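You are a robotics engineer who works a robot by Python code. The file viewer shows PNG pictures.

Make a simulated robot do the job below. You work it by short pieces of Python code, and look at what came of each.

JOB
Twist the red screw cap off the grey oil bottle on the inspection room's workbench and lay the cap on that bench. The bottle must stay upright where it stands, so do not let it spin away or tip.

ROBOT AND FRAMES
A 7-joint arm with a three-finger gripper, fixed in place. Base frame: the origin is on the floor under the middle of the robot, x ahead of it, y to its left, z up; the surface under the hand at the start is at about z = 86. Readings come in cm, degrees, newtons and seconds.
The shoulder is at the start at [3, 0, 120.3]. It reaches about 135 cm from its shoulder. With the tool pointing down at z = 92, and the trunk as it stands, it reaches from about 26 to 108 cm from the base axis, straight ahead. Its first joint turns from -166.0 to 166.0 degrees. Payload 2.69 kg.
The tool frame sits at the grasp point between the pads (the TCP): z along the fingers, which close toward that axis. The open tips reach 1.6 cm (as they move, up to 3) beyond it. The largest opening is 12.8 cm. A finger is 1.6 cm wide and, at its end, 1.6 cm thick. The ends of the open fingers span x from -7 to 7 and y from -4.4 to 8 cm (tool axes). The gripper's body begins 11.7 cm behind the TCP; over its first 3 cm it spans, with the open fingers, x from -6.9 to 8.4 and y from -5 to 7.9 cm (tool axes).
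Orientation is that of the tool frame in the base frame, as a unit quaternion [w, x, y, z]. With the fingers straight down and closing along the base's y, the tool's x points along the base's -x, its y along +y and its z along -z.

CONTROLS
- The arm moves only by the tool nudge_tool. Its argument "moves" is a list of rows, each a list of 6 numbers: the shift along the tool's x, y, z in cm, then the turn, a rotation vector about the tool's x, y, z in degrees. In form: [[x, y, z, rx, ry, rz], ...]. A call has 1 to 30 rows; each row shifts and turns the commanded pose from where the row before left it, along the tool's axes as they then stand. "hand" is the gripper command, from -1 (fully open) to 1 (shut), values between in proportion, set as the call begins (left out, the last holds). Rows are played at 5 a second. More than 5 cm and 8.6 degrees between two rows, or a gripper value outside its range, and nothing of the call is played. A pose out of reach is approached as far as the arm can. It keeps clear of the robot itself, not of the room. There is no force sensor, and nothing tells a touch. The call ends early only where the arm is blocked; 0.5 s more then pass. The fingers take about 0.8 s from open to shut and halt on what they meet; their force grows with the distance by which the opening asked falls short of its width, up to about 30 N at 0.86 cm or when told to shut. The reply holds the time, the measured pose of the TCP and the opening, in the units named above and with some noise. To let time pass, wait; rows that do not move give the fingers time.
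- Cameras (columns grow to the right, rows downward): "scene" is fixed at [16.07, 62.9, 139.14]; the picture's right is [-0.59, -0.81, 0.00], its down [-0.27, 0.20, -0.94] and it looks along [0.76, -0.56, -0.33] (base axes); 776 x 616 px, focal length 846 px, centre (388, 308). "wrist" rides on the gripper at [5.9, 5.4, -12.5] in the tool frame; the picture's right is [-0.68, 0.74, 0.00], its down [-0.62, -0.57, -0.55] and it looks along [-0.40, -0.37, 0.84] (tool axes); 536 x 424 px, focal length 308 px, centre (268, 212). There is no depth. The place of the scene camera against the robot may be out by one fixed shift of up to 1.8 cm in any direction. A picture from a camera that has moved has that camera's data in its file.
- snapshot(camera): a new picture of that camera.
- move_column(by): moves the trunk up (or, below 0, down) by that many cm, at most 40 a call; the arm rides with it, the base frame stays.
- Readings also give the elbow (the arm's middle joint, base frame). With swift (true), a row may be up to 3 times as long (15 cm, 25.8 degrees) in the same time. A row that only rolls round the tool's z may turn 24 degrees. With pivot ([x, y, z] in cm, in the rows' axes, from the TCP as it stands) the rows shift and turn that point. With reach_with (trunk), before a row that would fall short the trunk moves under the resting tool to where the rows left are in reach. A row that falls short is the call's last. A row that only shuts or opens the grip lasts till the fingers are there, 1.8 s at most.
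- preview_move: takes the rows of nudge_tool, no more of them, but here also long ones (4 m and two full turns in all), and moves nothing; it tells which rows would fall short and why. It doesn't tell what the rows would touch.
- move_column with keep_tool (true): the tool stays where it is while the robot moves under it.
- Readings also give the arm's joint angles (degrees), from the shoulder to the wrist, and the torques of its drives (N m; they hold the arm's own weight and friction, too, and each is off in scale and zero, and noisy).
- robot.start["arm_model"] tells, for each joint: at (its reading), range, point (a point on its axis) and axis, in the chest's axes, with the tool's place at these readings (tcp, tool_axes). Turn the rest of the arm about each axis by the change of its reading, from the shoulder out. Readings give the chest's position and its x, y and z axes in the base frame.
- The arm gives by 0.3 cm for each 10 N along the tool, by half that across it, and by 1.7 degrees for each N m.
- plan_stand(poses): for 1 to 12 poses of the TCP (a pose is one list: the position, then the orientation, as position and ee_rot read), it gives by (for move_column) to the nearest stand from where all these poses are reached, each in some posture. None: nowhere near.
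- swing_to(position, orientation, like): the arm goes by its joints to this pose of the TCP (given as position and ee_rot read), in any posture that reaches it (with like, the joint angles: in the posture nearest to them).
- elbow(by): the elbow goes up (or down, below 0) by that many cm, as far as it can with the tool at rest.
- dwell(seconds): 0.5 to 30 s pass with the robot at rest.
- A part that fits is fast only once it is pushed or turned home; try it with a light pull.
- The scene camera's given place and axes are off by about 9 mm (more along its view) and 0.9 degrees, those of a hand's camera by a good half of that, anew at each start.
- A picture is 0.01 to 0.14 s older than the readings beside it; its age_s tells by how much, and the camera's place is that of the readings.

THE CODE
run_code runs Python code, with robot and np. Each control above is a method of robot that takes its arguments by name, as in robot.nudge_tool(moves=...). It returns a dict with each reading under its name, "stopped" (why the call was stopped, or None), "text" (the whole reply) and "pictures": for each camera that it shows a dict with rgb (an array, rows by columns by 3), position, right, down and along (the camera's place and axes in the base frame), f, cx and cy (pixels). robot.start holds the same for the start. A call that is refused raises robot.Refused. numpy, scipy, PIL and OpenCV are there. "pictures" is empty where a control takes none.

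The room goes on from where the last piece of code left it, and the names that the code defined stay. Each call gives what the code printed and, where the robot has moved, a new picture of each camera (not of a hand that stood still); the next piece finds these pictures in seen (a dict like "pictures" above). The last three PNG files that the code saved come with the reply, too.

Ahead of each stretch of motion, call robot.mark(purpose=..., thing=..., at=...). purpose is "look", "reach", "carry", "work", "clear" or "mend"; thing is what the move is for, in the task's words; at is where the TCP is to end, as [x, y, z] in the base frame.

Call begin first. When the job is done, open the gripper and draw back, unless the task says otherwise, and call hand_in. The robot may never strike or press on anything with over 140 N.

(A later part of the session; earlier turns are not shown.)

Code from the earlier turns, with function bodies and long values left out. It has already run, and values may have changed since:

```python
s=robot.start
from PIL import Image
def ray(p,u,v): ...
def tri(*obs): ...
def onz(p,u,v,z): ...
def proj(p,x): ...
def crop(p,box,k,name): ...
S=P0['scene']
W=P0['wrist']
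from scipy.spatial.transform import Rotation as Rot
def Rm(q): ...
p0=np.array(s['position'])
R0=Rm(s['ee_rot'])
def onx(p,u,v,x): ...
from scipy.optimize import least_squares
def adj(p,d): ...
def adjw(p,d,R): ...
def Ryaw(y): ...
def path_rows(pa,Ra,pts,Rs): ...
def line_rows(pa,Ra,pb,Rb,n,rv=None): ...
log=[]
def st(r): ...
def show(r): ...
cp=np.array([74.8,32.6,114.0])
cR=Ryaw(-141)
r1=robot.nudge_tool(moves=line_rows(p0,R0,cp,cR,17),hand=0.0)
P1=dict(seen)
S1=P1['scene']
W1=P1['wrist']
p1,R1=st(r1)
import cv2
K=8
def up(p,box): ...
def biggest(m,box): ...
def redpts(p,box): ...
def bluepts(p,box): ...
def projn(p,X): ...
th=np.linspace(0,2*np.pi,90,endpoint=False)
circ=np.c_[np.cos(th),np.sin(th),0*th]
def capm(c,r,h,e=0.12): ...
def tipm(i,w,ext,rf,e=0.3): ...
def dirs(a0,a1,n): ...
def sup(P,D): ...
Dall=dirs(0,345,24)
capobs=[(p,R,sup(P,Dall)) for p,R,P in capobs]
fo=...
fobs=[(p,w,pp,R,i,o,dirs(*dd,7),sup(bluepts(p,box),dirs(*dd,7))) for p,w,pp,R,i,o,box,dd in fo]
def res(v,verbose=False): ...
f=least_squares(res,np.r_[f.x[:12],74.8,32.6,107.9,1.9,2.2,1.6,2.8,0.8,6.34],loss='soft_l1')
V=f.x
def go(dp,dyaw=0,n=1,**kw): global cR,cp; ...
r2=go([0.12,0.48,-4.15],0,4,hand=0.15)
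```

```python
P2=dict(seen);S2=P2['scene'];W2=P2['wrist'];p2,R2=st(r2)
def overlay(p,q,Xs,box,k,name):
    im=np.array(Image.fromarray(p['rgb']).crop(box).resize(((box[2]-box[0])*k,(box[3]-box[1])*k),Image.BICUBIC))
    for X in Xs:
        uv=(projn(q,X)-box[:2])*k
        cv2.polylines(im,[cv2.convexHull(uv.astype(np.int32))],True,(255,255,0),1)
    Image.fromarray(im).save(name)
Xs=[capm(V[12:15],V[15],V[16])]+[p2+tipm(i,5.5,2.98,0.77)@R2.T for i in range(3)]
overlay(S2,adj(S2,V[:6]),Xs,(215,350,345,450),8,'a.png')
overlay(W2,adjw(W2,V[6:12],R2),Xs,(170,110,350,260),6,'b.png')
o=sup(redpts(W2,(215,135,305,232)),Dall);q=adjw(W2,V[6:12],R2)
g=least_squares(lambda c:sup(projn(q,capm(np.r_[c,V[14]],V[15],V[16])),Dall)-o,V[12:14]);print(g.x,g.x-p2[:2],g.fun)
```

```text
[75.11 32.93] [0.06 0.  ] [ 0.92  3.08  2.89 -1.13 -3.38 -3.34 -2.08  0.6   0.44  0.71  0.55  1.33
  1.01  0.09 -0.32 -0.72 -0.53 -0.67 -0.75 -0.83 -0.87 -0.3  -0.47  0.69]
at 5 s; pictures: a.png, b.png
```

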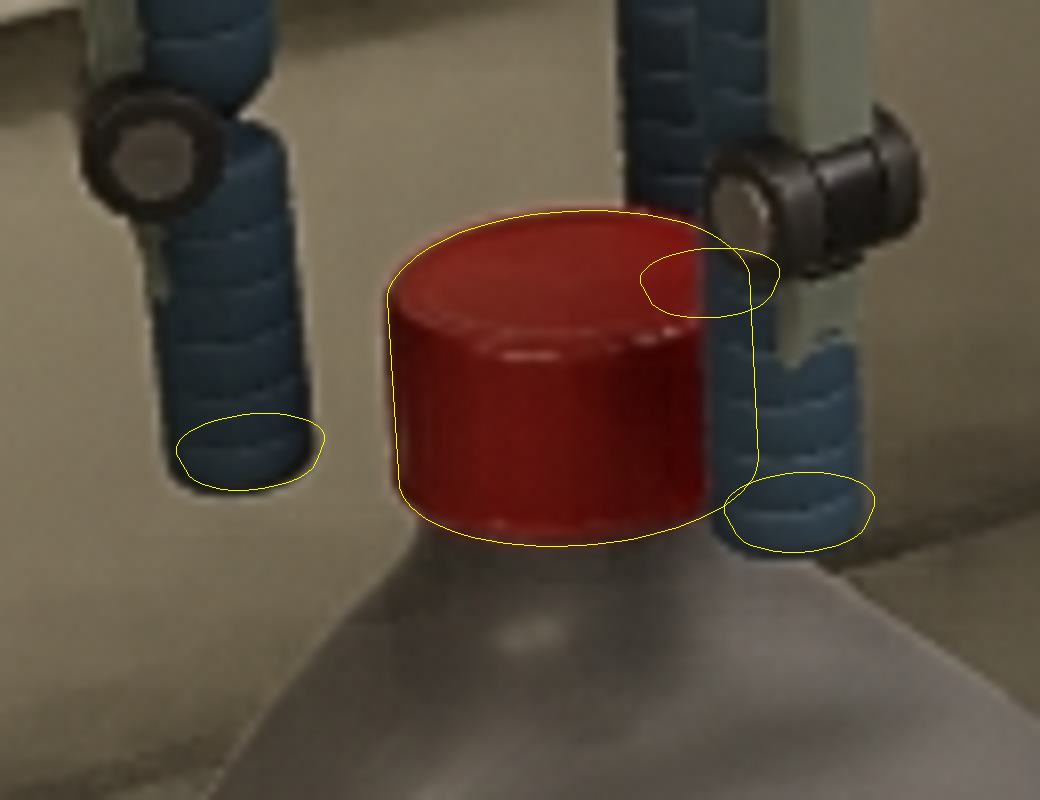

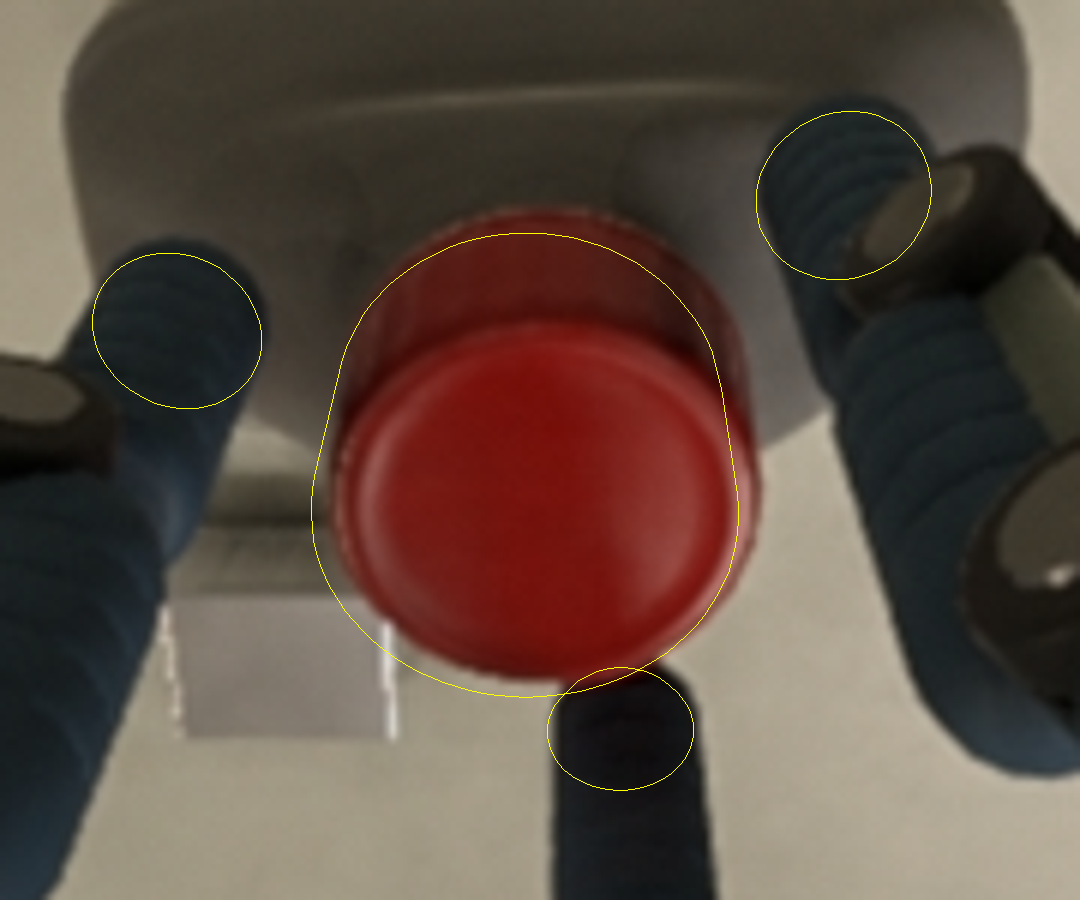

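```python
r3=go([0,0,0],0,1,hand=1.0)
```

```text
{'clock': 6.7, 'position': [75.02, 32.92, 109.7], 'ee_rot': [-0.001, 0.942, 0.335, -0.002], 'grip_width': 3.89, 'joint angles': [-24.6, 24.2, 21.2, 77.5, 0.0, 57.4, 165.6], 'joint torques': [-1.0, -69.5, -26.16, -25.63, -0.12, -0.12, 0.12], 'stopped': None}
yaw -140.8462625004743 z axis [-0.25  0.03]
at 7 s; pictures: scene, wrist
```

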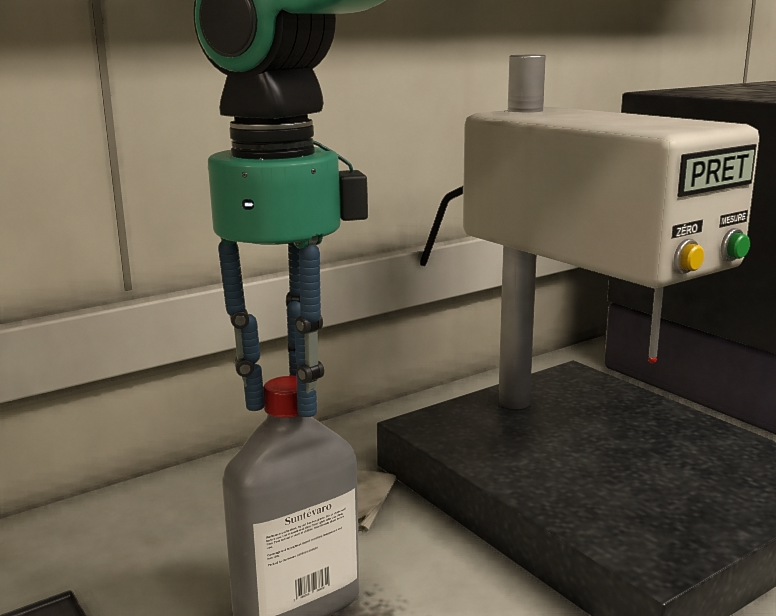

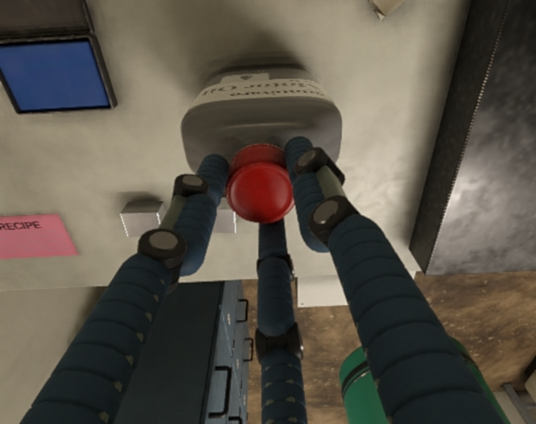

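```python
P3=dict(seen)
robot.mark(purpose='work',thing='red screw cap',at=[75.0,32.95,109.7])
r4=go([0,0,-0.8],0,2)
```

```text
{'clock': 7.5, 'position': [75.11, 32.98, 109.79], 'ee_rot': [0.0, 0.943, 0.333, -0.004], 'grip_width': 3.89, 'joint angles': [-24.6, 24.5, 21.1, 77.2, 0.1, 57.6, 165.6], 'joint torques': [1.04, -52.29, -20.26, -17.46, -1.13, -0.7, 0.05], 'stopped': None}
yaw -141.10028687999164 z axis [-0.43 -0.15]
at 7 s; pictures: scene, wrist
```

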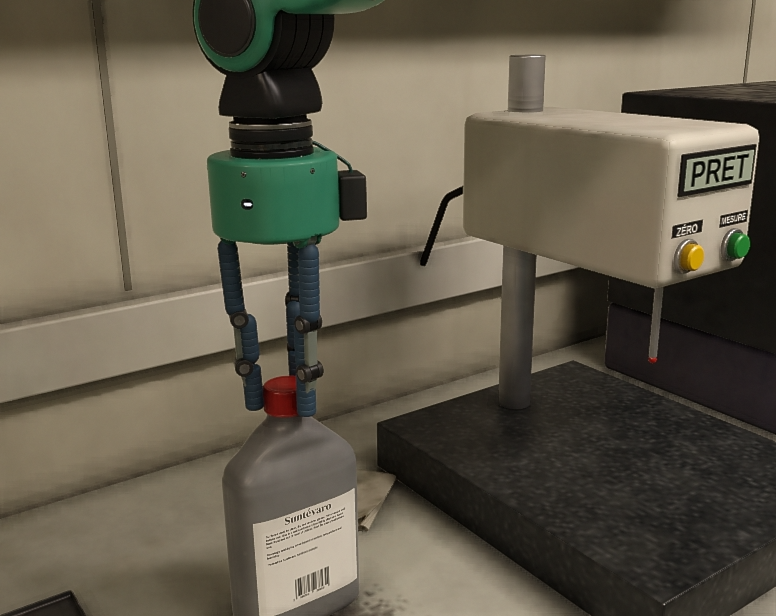

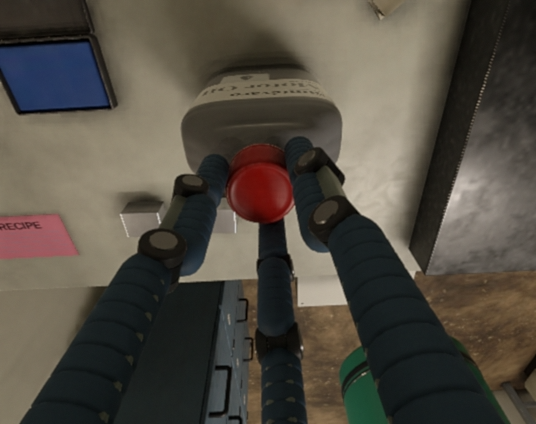

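```python
r5=go([0,0,0],12,3)
```

```text
{'clock': 8.3, 'position': [75.14, 32.94, 109.79], 'ee_rot': [0.002, 0.905, 0.426, -0.001], 'grip_width': 3.89, 'joint angles': [-24.6, 24.4, 21.2, 77.3, -0.2, 57.4, 154.3], 'joint torques': [-0.03, -50.94, -18.19, -16.0, -0.5, -0.46, -0.26], 'stopped': None}
yaw -129.58583594921572 z axis [-0.01 -0.26]
at 8 s; pictures: scene, wrist
```

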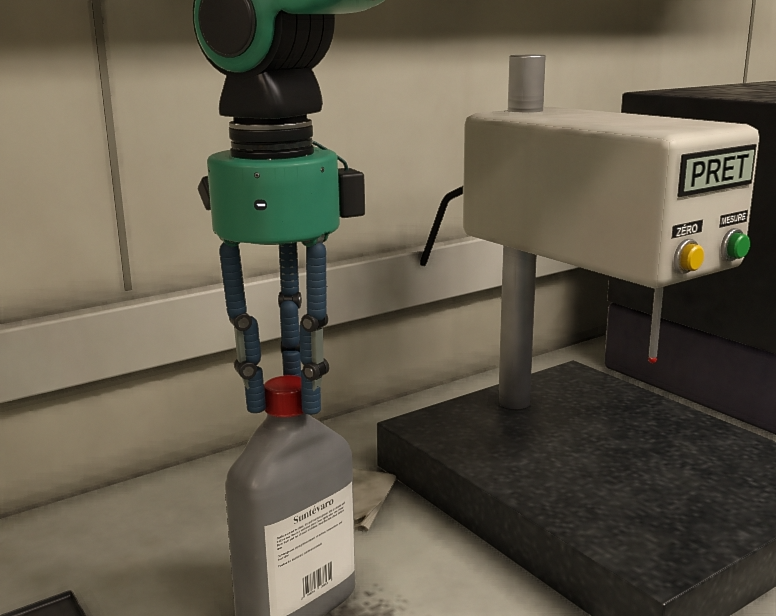

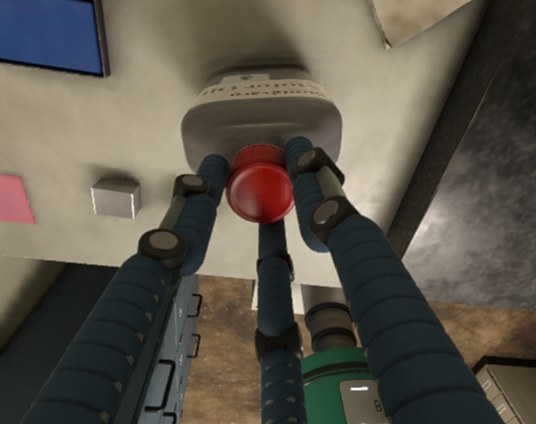

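```python
P5=dict(seen);Sc=adj(S,V[:6])
print('label corners',[onx(Sc,u,v,72.0) for u,v in[(253.3,524.3),(355,488),(357,578)]])
# front plane from level top edge of label
a=onx(Sc,253.3,524.3,72.0);b=onz(Sc,355,488,a[2]);print(a,b,np.degrees(np.arctan2(b[0]-a[0],a[1]-b[1])))
ctr=np.array([75.05,32.95,0])
def gray(p): return cv2.cvtColor(p['rgb'],cv2.COLOR_RGB2GRAY).astype(np.float32)
uu,vv=np.meshgrid(np.arange(246,356,1.0),np.arange(480,612,1.0));m=(vv>524.3-(uu-253.3)*0.357-8)&(vv<612-(uu-262)*0.3)&(uu<352)
t=(b-a)/np.linalg.norm(b-a);nrm=np.cross(t,[0,0,1.]);nrm*=-np.sign(nrm[0])
dpl=(ctr+nrm*3.0)@nrm
LX=[]
for u,v in zip(uu[m],vv[m]):
    o,d=ray(Sc,u,v);LX.append(o+d*(dpl-o@nrm)/(d@nrm))
LX=np.array(LX)
from scipy.ndimage import map_coordinates,gaussian_filter
def samp(g,uv): return map_coordinates(g,[uv[:,1]-.5,uv[:,0]-.5],order=1,mode='nearest')
def bottle(p,y0=0):
    x=np.array([y0,0,0.])
    side=np.cross(Sc['along'],[0,0,1.]);side/=np.linalg.norm(side)
    for sg in(4,2,1):
        g0=gaussian_filter(gray(S),sg);g=gaussian_filter(gray(p),sg);ref=samp(g0,projn(Sc,LX));ref=(ref-ref.mean())/ref.std()
        def e(x):
            X=ctr+(LX-ctr)@Rot.from_euler('z',x[0],degrees=True).as_matrix().T+side*x[1]+[0,0,x[2]]
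            w=samp(g,projn(Sc,X));return (w-w.mean())/w.std()-ref
        f=least_squares(e,x,diff_step=None,x_scale=[1,.1,.1]);x=f.x
    return x,round(float(np.std(f.fun)),2)
print('yaw,side,z',bottle(P3['scene']),bottle(P5['scene'],8))
im=np.hstack([P3['wrist']['rgb'][60:260,170:350],P5['wrist']['rgb'][60:260,170:350]])
Image.fromarray(im).resize((1440,800),Image.BICUBIC).save('a.png')
```

```text
label corners [array([72.  , 38.31, 98.58]), array([72.  , 28.41, 98.52]), array([72.  , 28.47, 89.19])]
[72.   38.31 98.58] [71.91 28.46 98.58] -0.4981967810717441
yaw,side,z (array([-0.19,  0.01,  0.02]), 0.04) (array([10.35, -0.03,  0.1 ]), 0.13)
at 8 s; pictures: a.png
```

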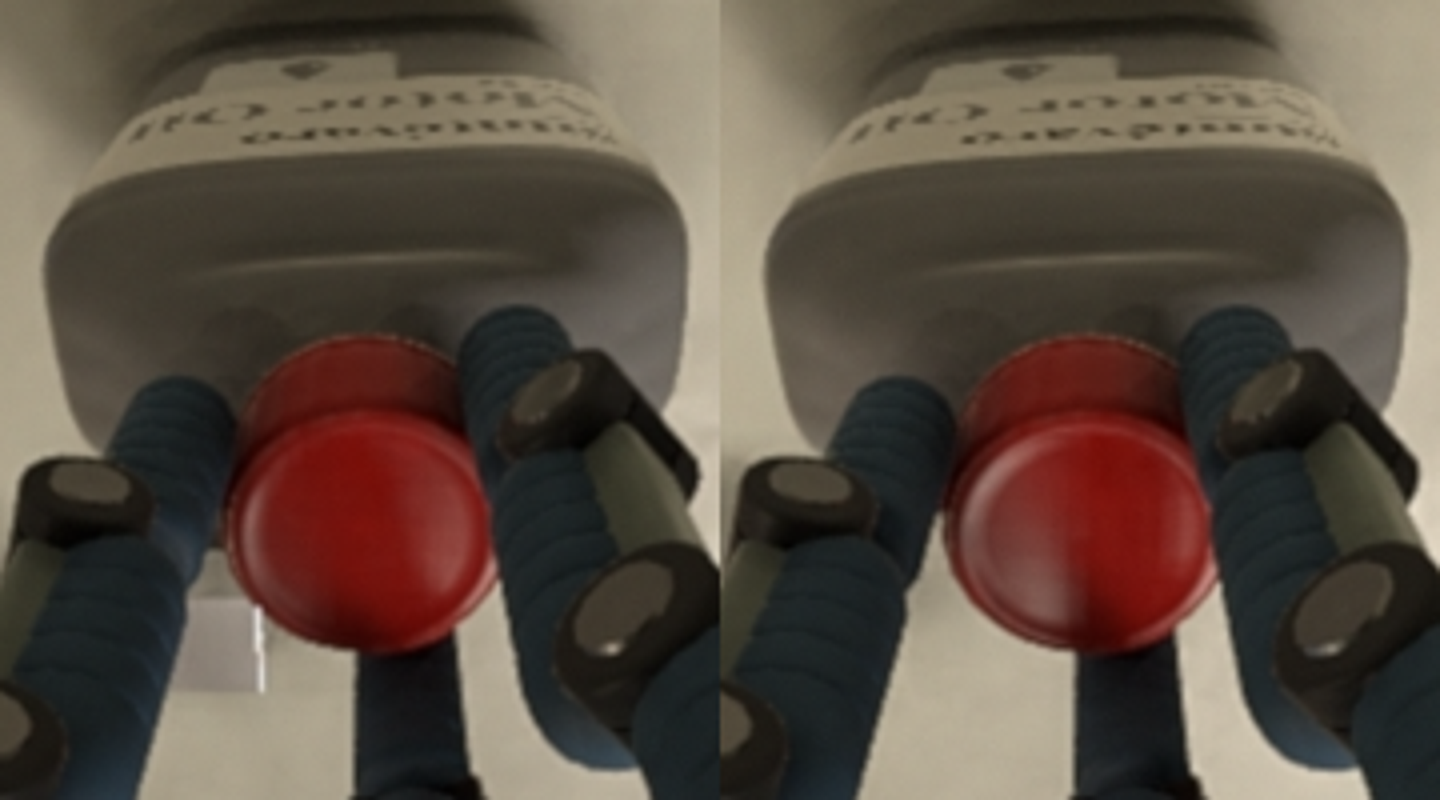

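```python
robot.mark(purpose='mend',thing='grey oil bottle',at=[75.05,32.95,109.7])
def seq(steps,**kw):
    global cp,cR
    pts=[];Rs=[];p=cp.copy();R=cR
    for dp,dy in steps:
        p=p+np.array(dp,float);R=R@Rot.from_rotvec(np.radians([0,0,-dy])).as_matrix();pts.append(p);Rs.append(R)
    r=robot.nudge_tool(moves=path_rows(cp,cR,pts,Rs),**kw);cp,cR=p,R;log.append(r);show(r);return r
r6=seq([([0,0,0.6],-2),([0,0,0],-6),([0,0,0],-6),([0,0,-0.6],0),([0,0,-0.5],0),([0,0,-0.5],0)])
```

```text
{'clock': 9.7, 'position': [75.01, 32.96, 109.73], 'ee_rot': [0.002, 0.948, 0.318, -0.001], 'grip_width': 3.89, 'joint angles': [-24.6, 24.4, 21.2, 77.2, -0.2, 57.4, 167.6], 'joint torques': [-2.06, -30.95, -9.8, -7.16, 0.55, -1.43, 0.3], 'stopped': None}
yaw -142.91294785277861 z axis [-0.04 -0.25]
at 10 s; pictures: scene, wrist
```

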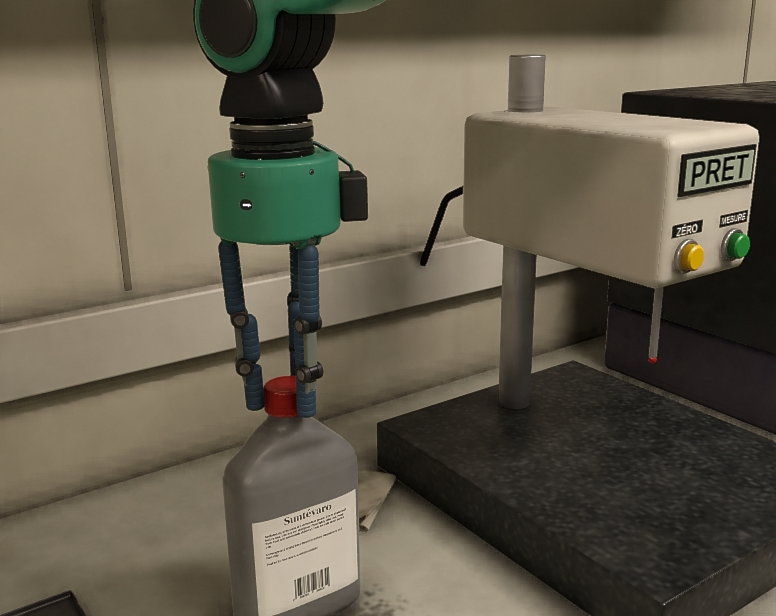

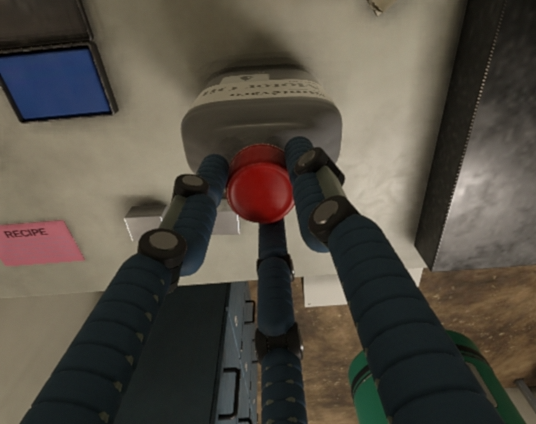

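```python
P6=dict(seen);print(bottle(P6['scene']))
robot.mark(purpose='work',thing='red screw cap',at=[75.05,32.95,109.7])
r7=go([0,0,0],9,3)
sn=robot.snapshot(camera='scene');print(bottle(sn['pictures']['scene'],3),sn['joint torques'])
```

```text
(array([-1.66,  0.05,  0.04]), 0.08)
{'clock': 10.7, 'position': [75.09, 32.87, 109.65], 'ee_rot': [0.002, 0.924, 0.383, 0.0], 'grip_width': 3.89, 'joint angles': [-24.6, 24.4, 21.2, 77.1, -0.2, 57.3, 159.8], 'joint torques': [-2.58, -31.5, -8.69, -5.47, -0.1, -1.57, -0.42], 'stopped': None}
yaw -134.97193676329894 z axis [ 0.09 -0.21]
Traceback (most recent call last):
  File "code15", line 5, in <module>
    sn=robot.snapshot(camera='scene');print(bottle(sn['pictures']['scene'],3),sn['joint torques'])
                                                                              ~~^^^^^^^^^^^^^^^^^
KeyError: 'joint torques'
at 11 s; pictures: scene, wrist
```

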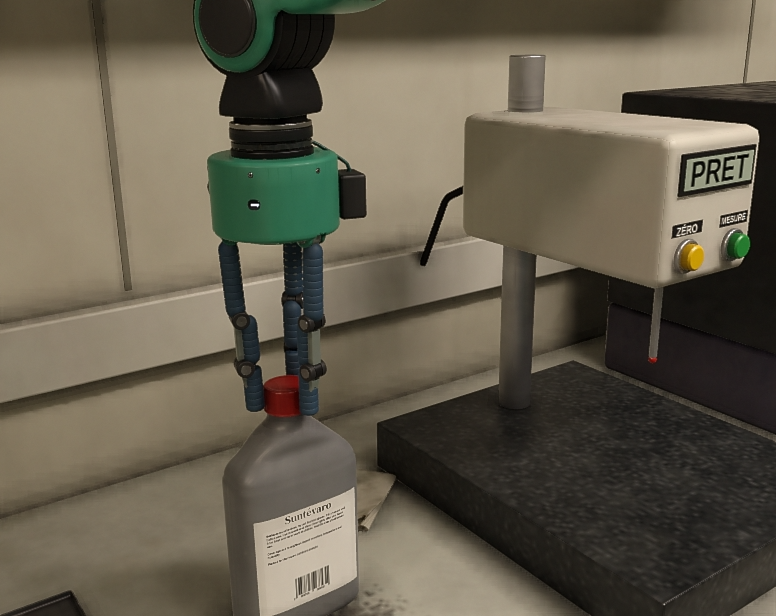

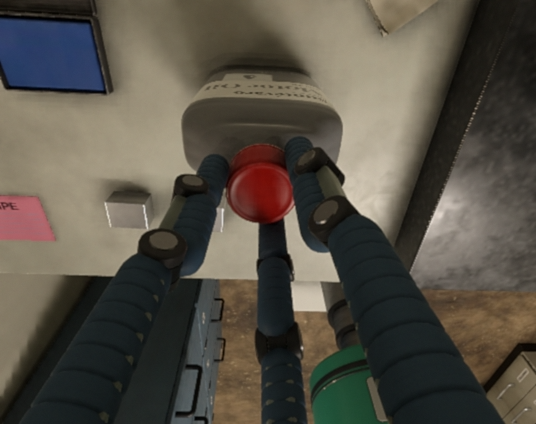

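```python
P7=dict(seen);print(bottle(P7['scene']))
def capstrip(Ps,name):
    ims=[]
    for P in Ps:
        a=P['wrist']['rgb'][135:230,215:305].astype(float)
        a=np.clip(a*2.2,0,255).astype(np.uint8)
        ims.append(np.array(Image.fromarray(a).resize((540,570),Image.BICUBIC)))
    Image.fromarray(np.hstack(ims)).save(name)
capstrip([P5,P6,P7],'a.png')
ims=[np.array(Image.fromarray(np.clip(P['scene']['rgb'][365:430,255:320]*1.6,0,255).astype(np.uint8)).resize((520,520),Image.BICUBIC)) for P in(P3,P6,P7)]
Image.fromarray(np.hstack(ims)).save('b.png')
```

```text
(array([ 0.49, -0.02,  0.11]), 0.05)
at 11 s; pictures: a.png, b.png
```

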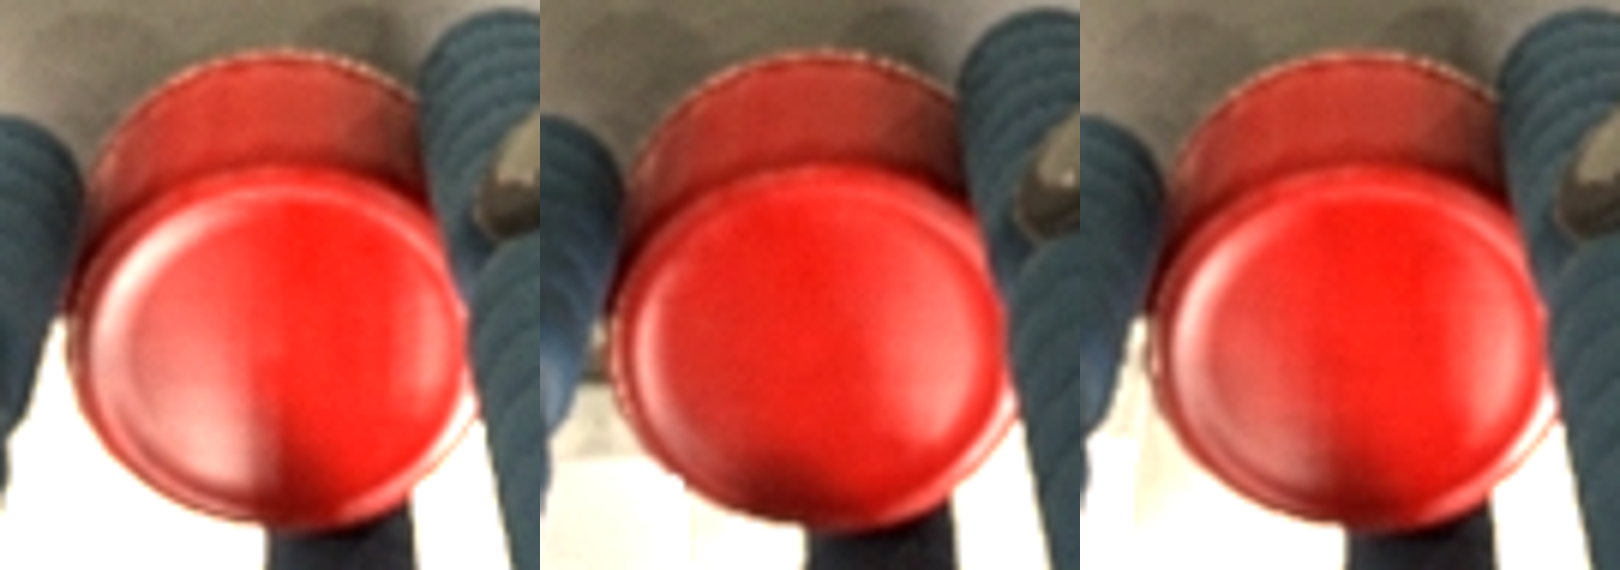

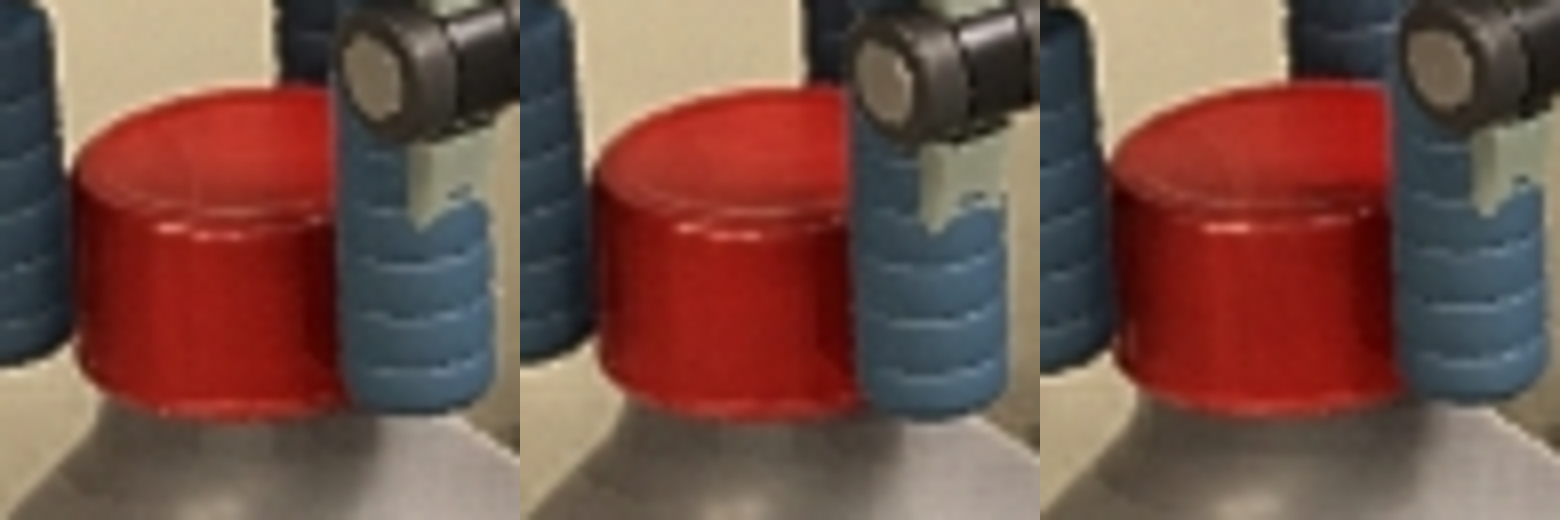

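```python
r8=go([0,0,0],25,5)
sn=robot.snapshot(camera='scene');print(bottle(sn['pictures']['scene'],3))
```

```text
{'clock': 12.2, 'position': [75.07, 32.88, 109.67], 'ee_rot': [0.002, 0.816, 0.577, 0.002], 'grip_width': 3.89, 'joint angles': [-24.7, 24.2, 21.4, 77.3, -0.4, 57.0, 134.3], 'joint torques': [-3.61, -31.84, -9.8, -6.19, 1.14, -1.39, 0.14], 'stopped': None}
yaw -109.4709865346315 z axis [ 0.32 -0.05]
(array([ 0.78, -0.03,  0.1 ]), 0.06)
at 12 s; pictures: scene, wrist
```

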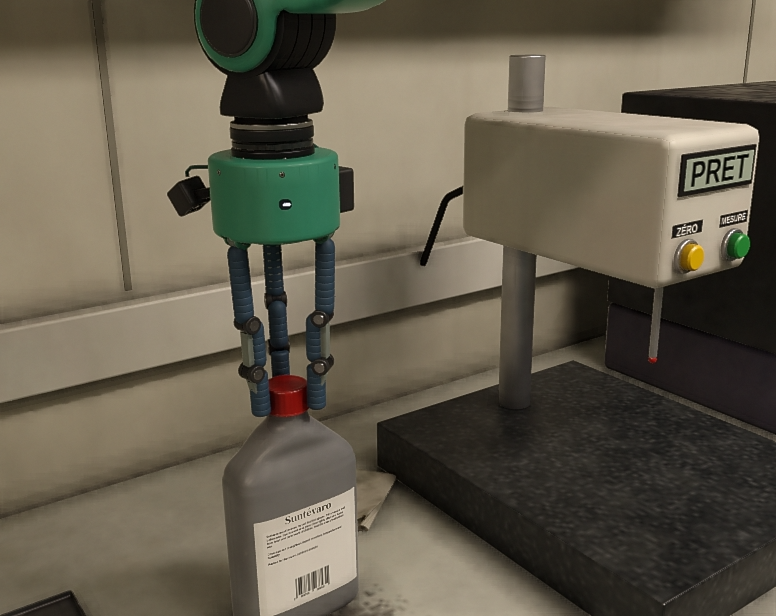

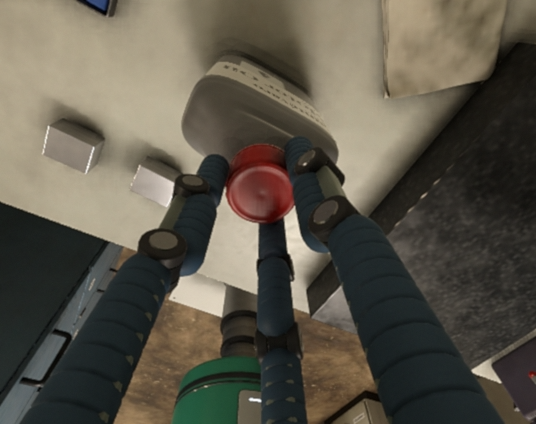

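```python
P8=dict(seen)
r9=seq([([0,0,0.28],8)]*5+[([0,0,0],16)]*6)
sn=robot.snapshot(camera='scene');print(bottle(sn['pictures']['scene'],1))
```

```text
{'clock': 14.9, 'position': [75.03, 32.93, 109.84], 'ee_rot': [0.003, -0.231, 0.973, 0.001], 'grip_width': 3.89, 'joint angles': [-24.6, 23.6, 21.8, 77.5, -0.1, 56.8, -2.1], 'joint torques': [-2.17, -56.15, -20.28, -19.43, 0.1, 0.75, 0.07], 'stopped': None}
yaw 26.71058087325533 z axis [0.31 0.19]
(array([ 1.09, -0.02,  0.05]), 0.1)
at 15 s; pictures: scene, wrist
```

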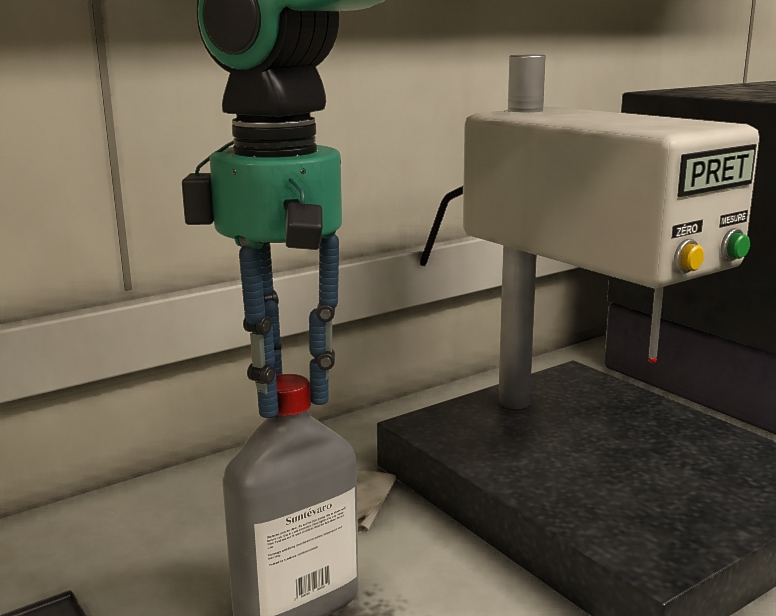

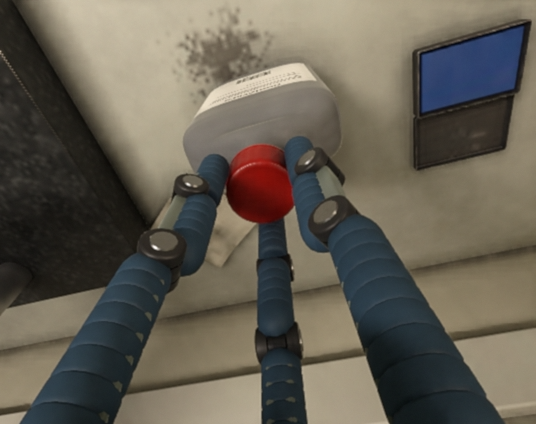

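```python
P9=dict(seen)
r10=seq([([0,0,0.25],7)]+[([0,0,0],16)]*10)
sn=robot.snapshot(camera='scene');print(bottle(sn['pictures']['scene'],1))
Ps=[P3['scene'],P8['scene'],P9['scene'],sn['pictures']['scene']]
ims=[np.array(Image.fromarray(np.clip(P['rgb'][360:440,255:320]*1.6,0,255).astype(np.uint8)).resize((390,480),Image.BICUBIC)) for P in Ps]
Image.fromarray(np.hstack(ims)).save('b.png')
```

```text
{'clock': 17.6, 'position': [74.97, 32.99, 109.99], 'ee_rot': [0.0, 0.993, 0.122, 0.0], 'grip_width': 3.89, 'joint angles': [-24.6, 23.6, 21.9, 77.0, -0.1, 57.5, -169.4], 'joint torques': [1.28, -61.31, -22.73, -21.65, -0.47, 0.18, 0.23], 'stopped': None}
yaw -165.99148151233913 z axis [0. 0.]
(array([ 3.56, -0.01, -0.01]), 0.09)
at 18 s; pictures: scene, wrist, b.png
```

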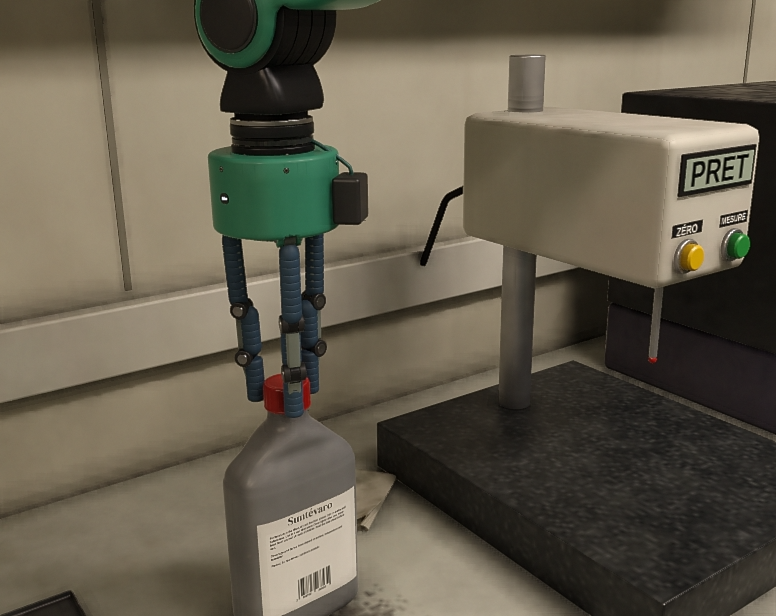

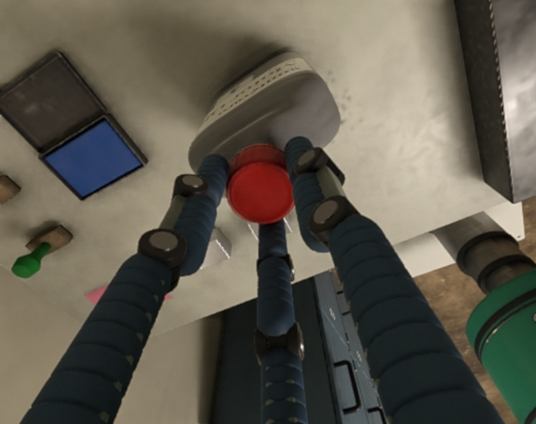

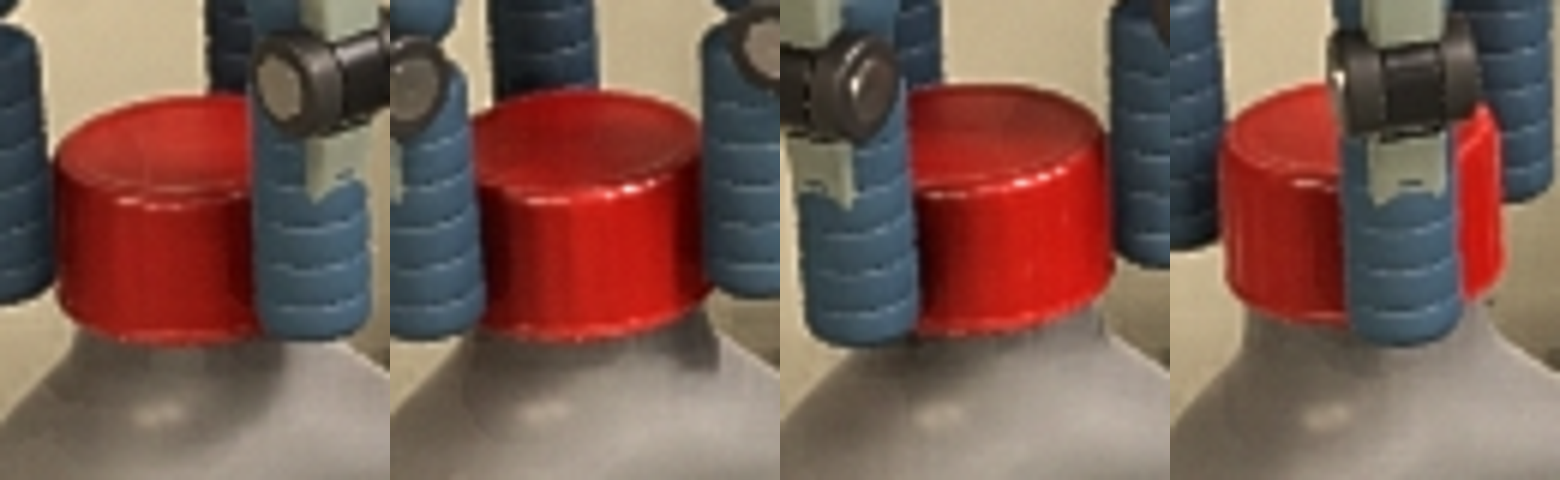

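```python
P10=dict(seen)
robot.mark(purpose='work',thing='red screw cap',at=[75.0,32.95,110.5])
r11=go([0,0,0.85],0,2)
sn=robot.snapshot(camera='scene');print(bottle(sn['pictures']['scene'],3))
Ps=[P10['scene'],sn['pictures']['scene']]
ims=[np.array(Image.fromarray(np.clip(P['rgb'][355:445,245:330]*1.6,0,255).astype(np.uint8)).resize((680,720),Image.BICUBIC)) for P in Ps]
Image.fromarray(np.hstack(ims)).save('b.png')
```

```text
{'clock': 18.2, 'position': [74.92, 32.96, 110.5], 'ee_rot': [0.001, 0.993, 0.122, -0.001], 'grip_width': 3.89, 'joint angles': [-24.6, 23.3, 21.7, 76.9, -0.1, 58.1, -169.4], 'joint torques': [-2.34, -62.97, -23.88, -23.83, -0.13, 0.02, 0.17], 'stopped': None}
yaw -165.9915925923324 z axis [-0.1  -0.13]
(array([ 3.6 , -0.02, -0.01]), 0.09)
at 18 s; pictures: scene, wrist, b.png
```

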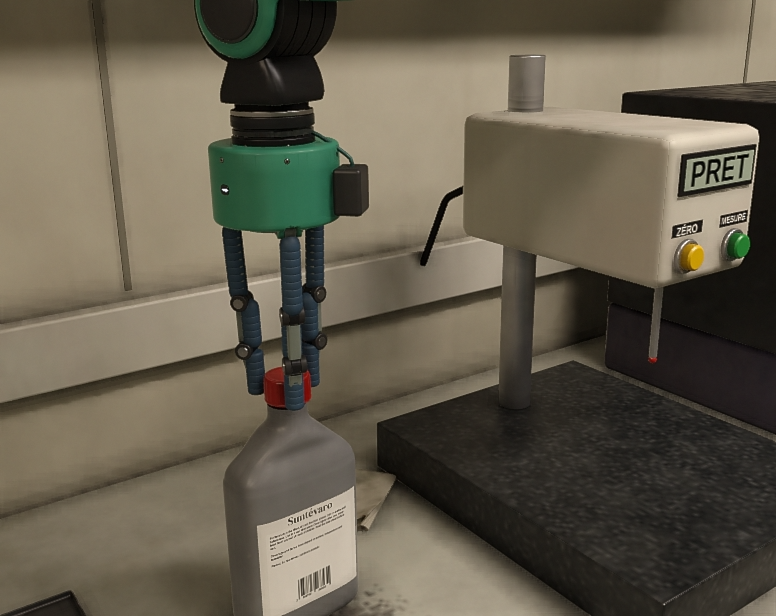

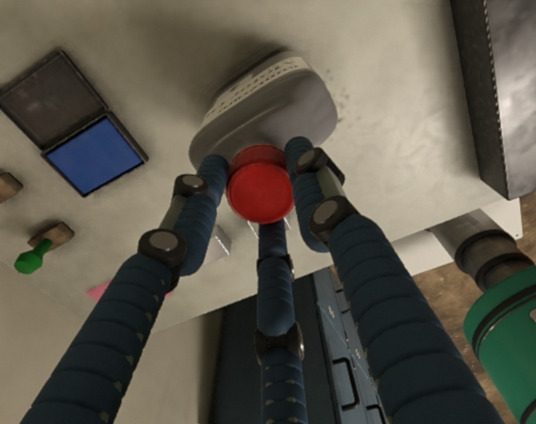

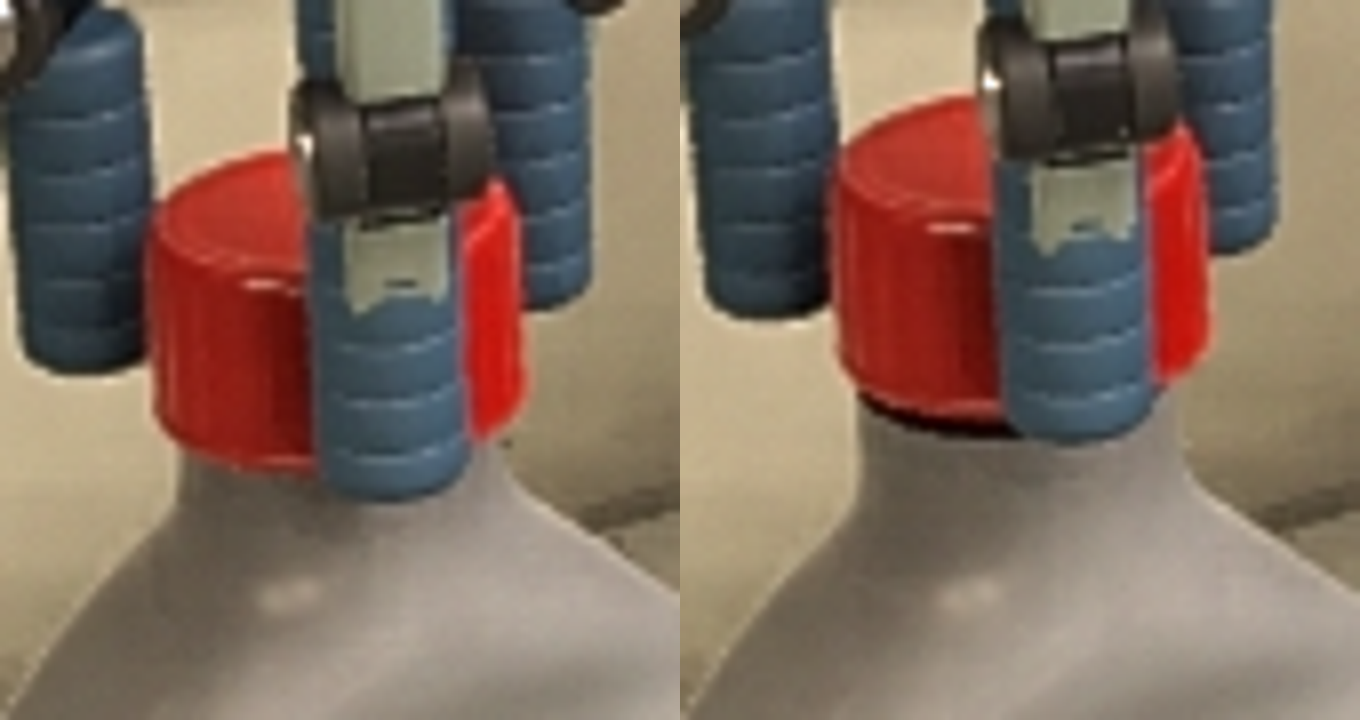

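```python
P11=dict(seen)
Wa=adjw(W,V[6:12],R0);Wb=adjw(P9['wrist'],V[6:12],Rm(r9['ee_rot']));Wc=adjw(P10['wrist'],V[6:12],Rm(r10['ee_rot']))
def ortho(q,z,xs,ys):
    X,Y=np.meshgrid(xs,ys,indexing='ij');uv=projn(q,np.c_[X.ravel(),Y.ravel(),np.full(X.size,z)])
    return np.stack([map_coordinates(q['rgb'][...,i].astype(float),[uv[:,1]-.5,uv[:,0]-.5],order=1).reshape(X.shape) for i in range(3)],-1)
xs=np.arange(63,70.5,.1);ys=np.arange(24,33,.1)
for z in np.arange(84,88.1,.4):
    a_=gaussian_filter(ortho(Wa,z,xs,ys).mean(-1),2);b_=gaussian_filter(ortho(Wb,z,xs,ys).mean(-1),2)
    print(round(z,1),round(np.corrcoef(a_.ravel(),b_.ravel())[0,1],3),end=' | ')
xs=np.arange(100,40,-.1);ys=np.arange(60,0,-.1)
ims=[]
for q in(Wa,Wb,Wc):
    im=np.ascontiguousarray(ortho(q,86,xs,ys).astype(np.uint8))
    cv2.circle(im,(int((60-27)*10),int((100-57)*10)),19,(255,0,0),1);cv2.circle(im,(int((60-27)*10),int((100-57)*10)),60,(255,255,0),1);ims.append(im)
Image.fromarray(np.hstack(ims)).save('a.png')
print();print('plate foot',onz(Sc,377.5,465,86),'head corners',tri((Sc,668,140),(Wa,76,350)))
```

```text
84.0 -0.026 | 84.4 -0.029 | 84.8 -0.032 | 85.2 -0.037 | 85.6 -0.043 | 86.0 -0.052 | 86.4 -0.061 | 86.8 -0.071 | 87.2 -0.08 | 87.6 -0.088 | 88.0 -0.094 | 
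plate foot [93.13 11.86 86.  ] head corners (array([ 56.29,  15.19, 126.48]), [np.float64(4.223871414276483), np.float64(4.223871414276511)])
at 18 s; pictures: a.png
```

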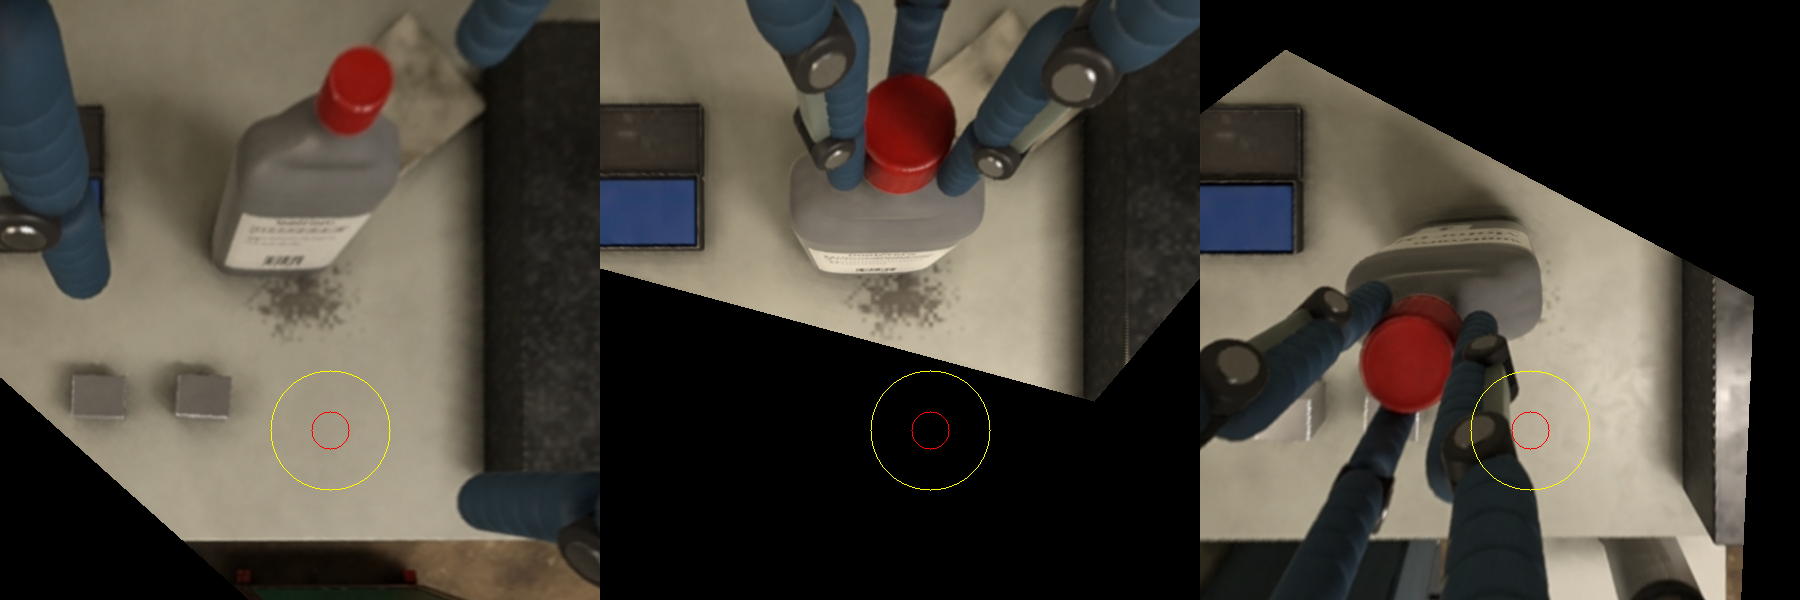

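```python
xs=np.arange(66.5,72,.1);ys=np.arange(25,34,.1)
for z in np.arange(85,87.1,.25):
    a_=gaussian_filter(ortho(Wa,z,xs,ys).mean(-1),2);b_=gaussian_filter(ortho(Wb,z,xs,ys).mean(-1),2)
    print(round(z,2),round(np.corrcoef(a_.ravel(),b_.ravel())[0,1],3),end=' | ')
print()
from scipy.interpolate import PchipInterpolator
pm=np.array([74.97,32.96,110.55])
way=np.array([pm,pm+[0,0,1.5],pm+[-0.6,-0.2,3.0],[71,31.6,114.3],[66,30,113],[61,28.3,109],[58,27.3,103.5],[57,27,97],[57,27,92],[57,27,89.4]])
d=np.r_[0,np.cumsum(np.linalg.norm(np.diff(way,axis=0),axis=1))];sp=PchipInterpolator(d,way)
n=20;tt=np.arange(1,n+1)/n;ss=d[-1]*(0.25*tt+0.75*(1-np.cos(np.pi*tt))/2)
pts=np.vstack([pm,sp(ss)]);steps=[(dp,-0.5) for dp in np.diff(pts,axis=0)]
print(np.linalg.norm(np.diff(pts,axis=0),axis=1))
robot.mark(purpose='carry',thing='red screw cap',at=[57,27,89.4])
r12=seq(steps)
```

```text
85.0 0.987 | 85.25 0.993 | 85.5 0.995 | 85.75 0.992 | 86.0 0.985 | 86.25 0.973 | 86.5 0.959 | 86.75 0.943 | 87.0 0.926 | 
[0.69 1.02 1.41 1.52 2.19 2.26 2.51 2.57 2.84 2.75 2.87 2.74 2.6  2.5
 2.25 1.99 1.7  1.38 1.03 0.67]
{'clock': 22.5, 'position': [57.07, 27.04, 89.55], 'ee_rot': [-0.002, 0.999, 0.034, -0.001], 'grip_width': 3.89, 'joint angles': [-26.5, 15.1, 38.0, 98.0, 0.4, 28.9, -157.8], 'joint torques': [-1.01, -53.16, -21.09, -15.3, 0.17, -0.15, 0.07], 'stopped': None}
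yaw -176.10127460092716 z axis [-0.12  0.23]
at 23 s; pictures: scene, wrist
```

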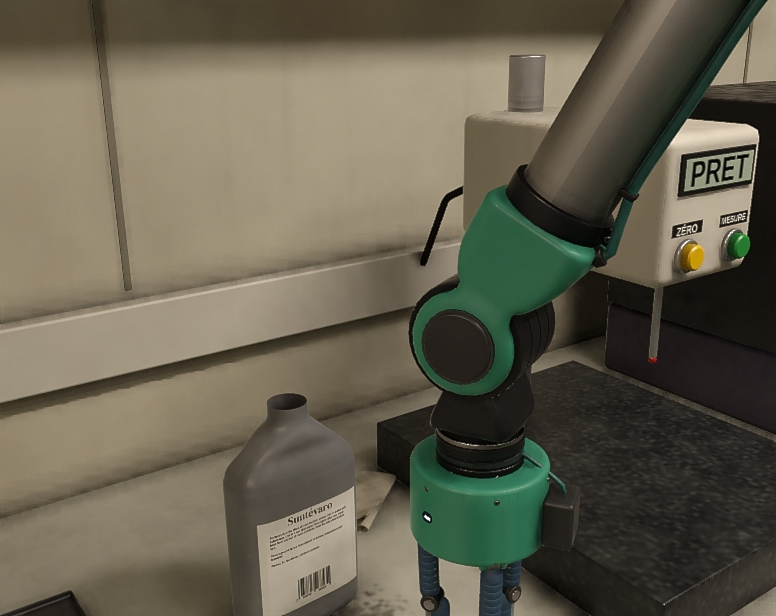

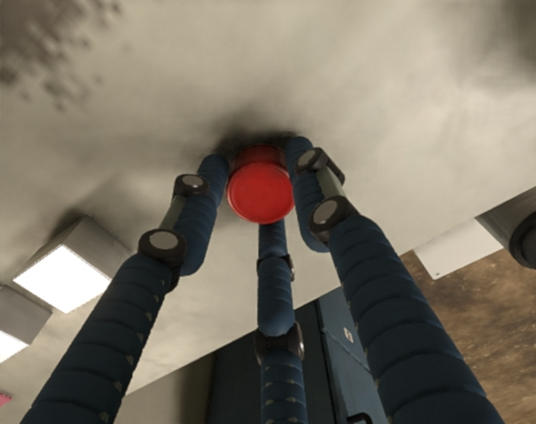

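```python
P12=dict(seen);Wd=adjw(P12['wrist'],V[6:12],Rm(r12['ee_rot']))
print(onz(Wd,30,40,86),onz(Wd,80,90,86),onz(Wd,100,10,86))
xs=np.arange(66,70,.1);ys=np.arange(29,33.5,.1)
X,Y=np.meshgrid(xs,ys,indexing='ij')
for ref,nm in((Wa,'start'),(Wb,'mid')):
  for z in np.arange(85,87.1,.2):
    uv=projn(Wd,np.c_[X.ravel(),Y.ravel(),np.full(X.size,z)]);ok=(uv[:,0]>5)&(uv[:,1]>5)
    def o2(q): 
        uv=projn(q,np.c_[X.ravel(),Y.ravel(),np.full(X.size,z)]);return samp(gaussian_filter(gray(q),2.0 if q is Wd else 0.7),uv)
    print(round(z,2),round(np.corrcoef(o2(ref)[ok],o2(Wd)[ok])[0,1],3),end=' | ')
  print(nm,ok.mean())
for r in [s,r1,r2,r11,r12]:
    j=np.radians(r['joint angles']);a1=j[1];a2=j[1]+j[2];a3=a2+j[3];t=r['joint torques']
    print(np.array([np.sin(a1),np.sin(a2),np.sin(a3)]),t[1:4],round(t[3]/np.sin(a3),1),round((t[2]-t[3])/np.sin(a2),1),round((t[1]-t[2])/np.sin(a1),1), np.array(r['position'])[:2], r['elbow'])
```

```text
[69.27 31.2  86.  ] [66.56 31.31 86.  ] [67.98 27.65 86.  ]
85.0 0.689 | 85.2 0.712 | 85.4 0.746 | 85.6 0.794 | 85.8 0.85 | 86.0 0.897 | 86.2 0.919 | 86.4 0.908 | 86.6 0.88 | 86.8 0.854 | 87.0 0.841 | start 0.8794444444444445
85.0 0.703 | 85.2 0.727 | 85.4 0.763 | 85.6 0.816 | 85.8 0.876 | 86.0 0.928 | 86.2 0.948 | 86.4 0.932 | 86.6 0.891 | 86.8 0.849 | 87.0 0.821 | mid 0.8794444444444445
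[0.12 0.42 0.92] [-48.85, -20.77, -25.32] -27.6 10.9 -237.2 [57.16 40.07] [18.15, 10.95, 170.75]
[0.39 0.68 0.87] [-63.17, -23.35, -24.21] -27.8 1.3 -102.8 [74.83 32.62] [32.92, 13.86, 163.14]
[0.41 0.71 0.84] [-64.23, -24.13, -23.65] -28.1 -0.7 -97.4 [75.05 32.93] [33.83, 14.27, 161.68]
[0.4  0.71 0.85] [-62.97, -23.88, -23.83] -28.1 -0.1 -98.8 [74.92 32.96] [33.52, 14.08, 161.92]
[0.26 0.8  0.48] [-53.16, -21.09, -15.3] -31.7 -7.2 -123.1 [57.07 27.04] [31.57, 14.02, 159.71]
at 23 s; pictures: none, as the robot has not moved
```

```python
r13=go([0,0,-0.3],0,1)
```

```text
{'clock': 23.1, 'position': [57.12, 26.96, 89.26], 'ee_rot': [-0.002, 0.999, 0.034, 0.0], 'grip_width': 3.89, 'joint angles': [-26.5, 15.2, 38.1, 98.0, 0.2, 28.7, -157.7], 'joint torques': [-1.99, -51.0, -20.36, -14.56, 0.12, -0.38, -0.11], 'stopped': None}
yaw -176.1015073446593 z axis [-0.01  0.23]
at 23 s; pictures: scene, wrist
```

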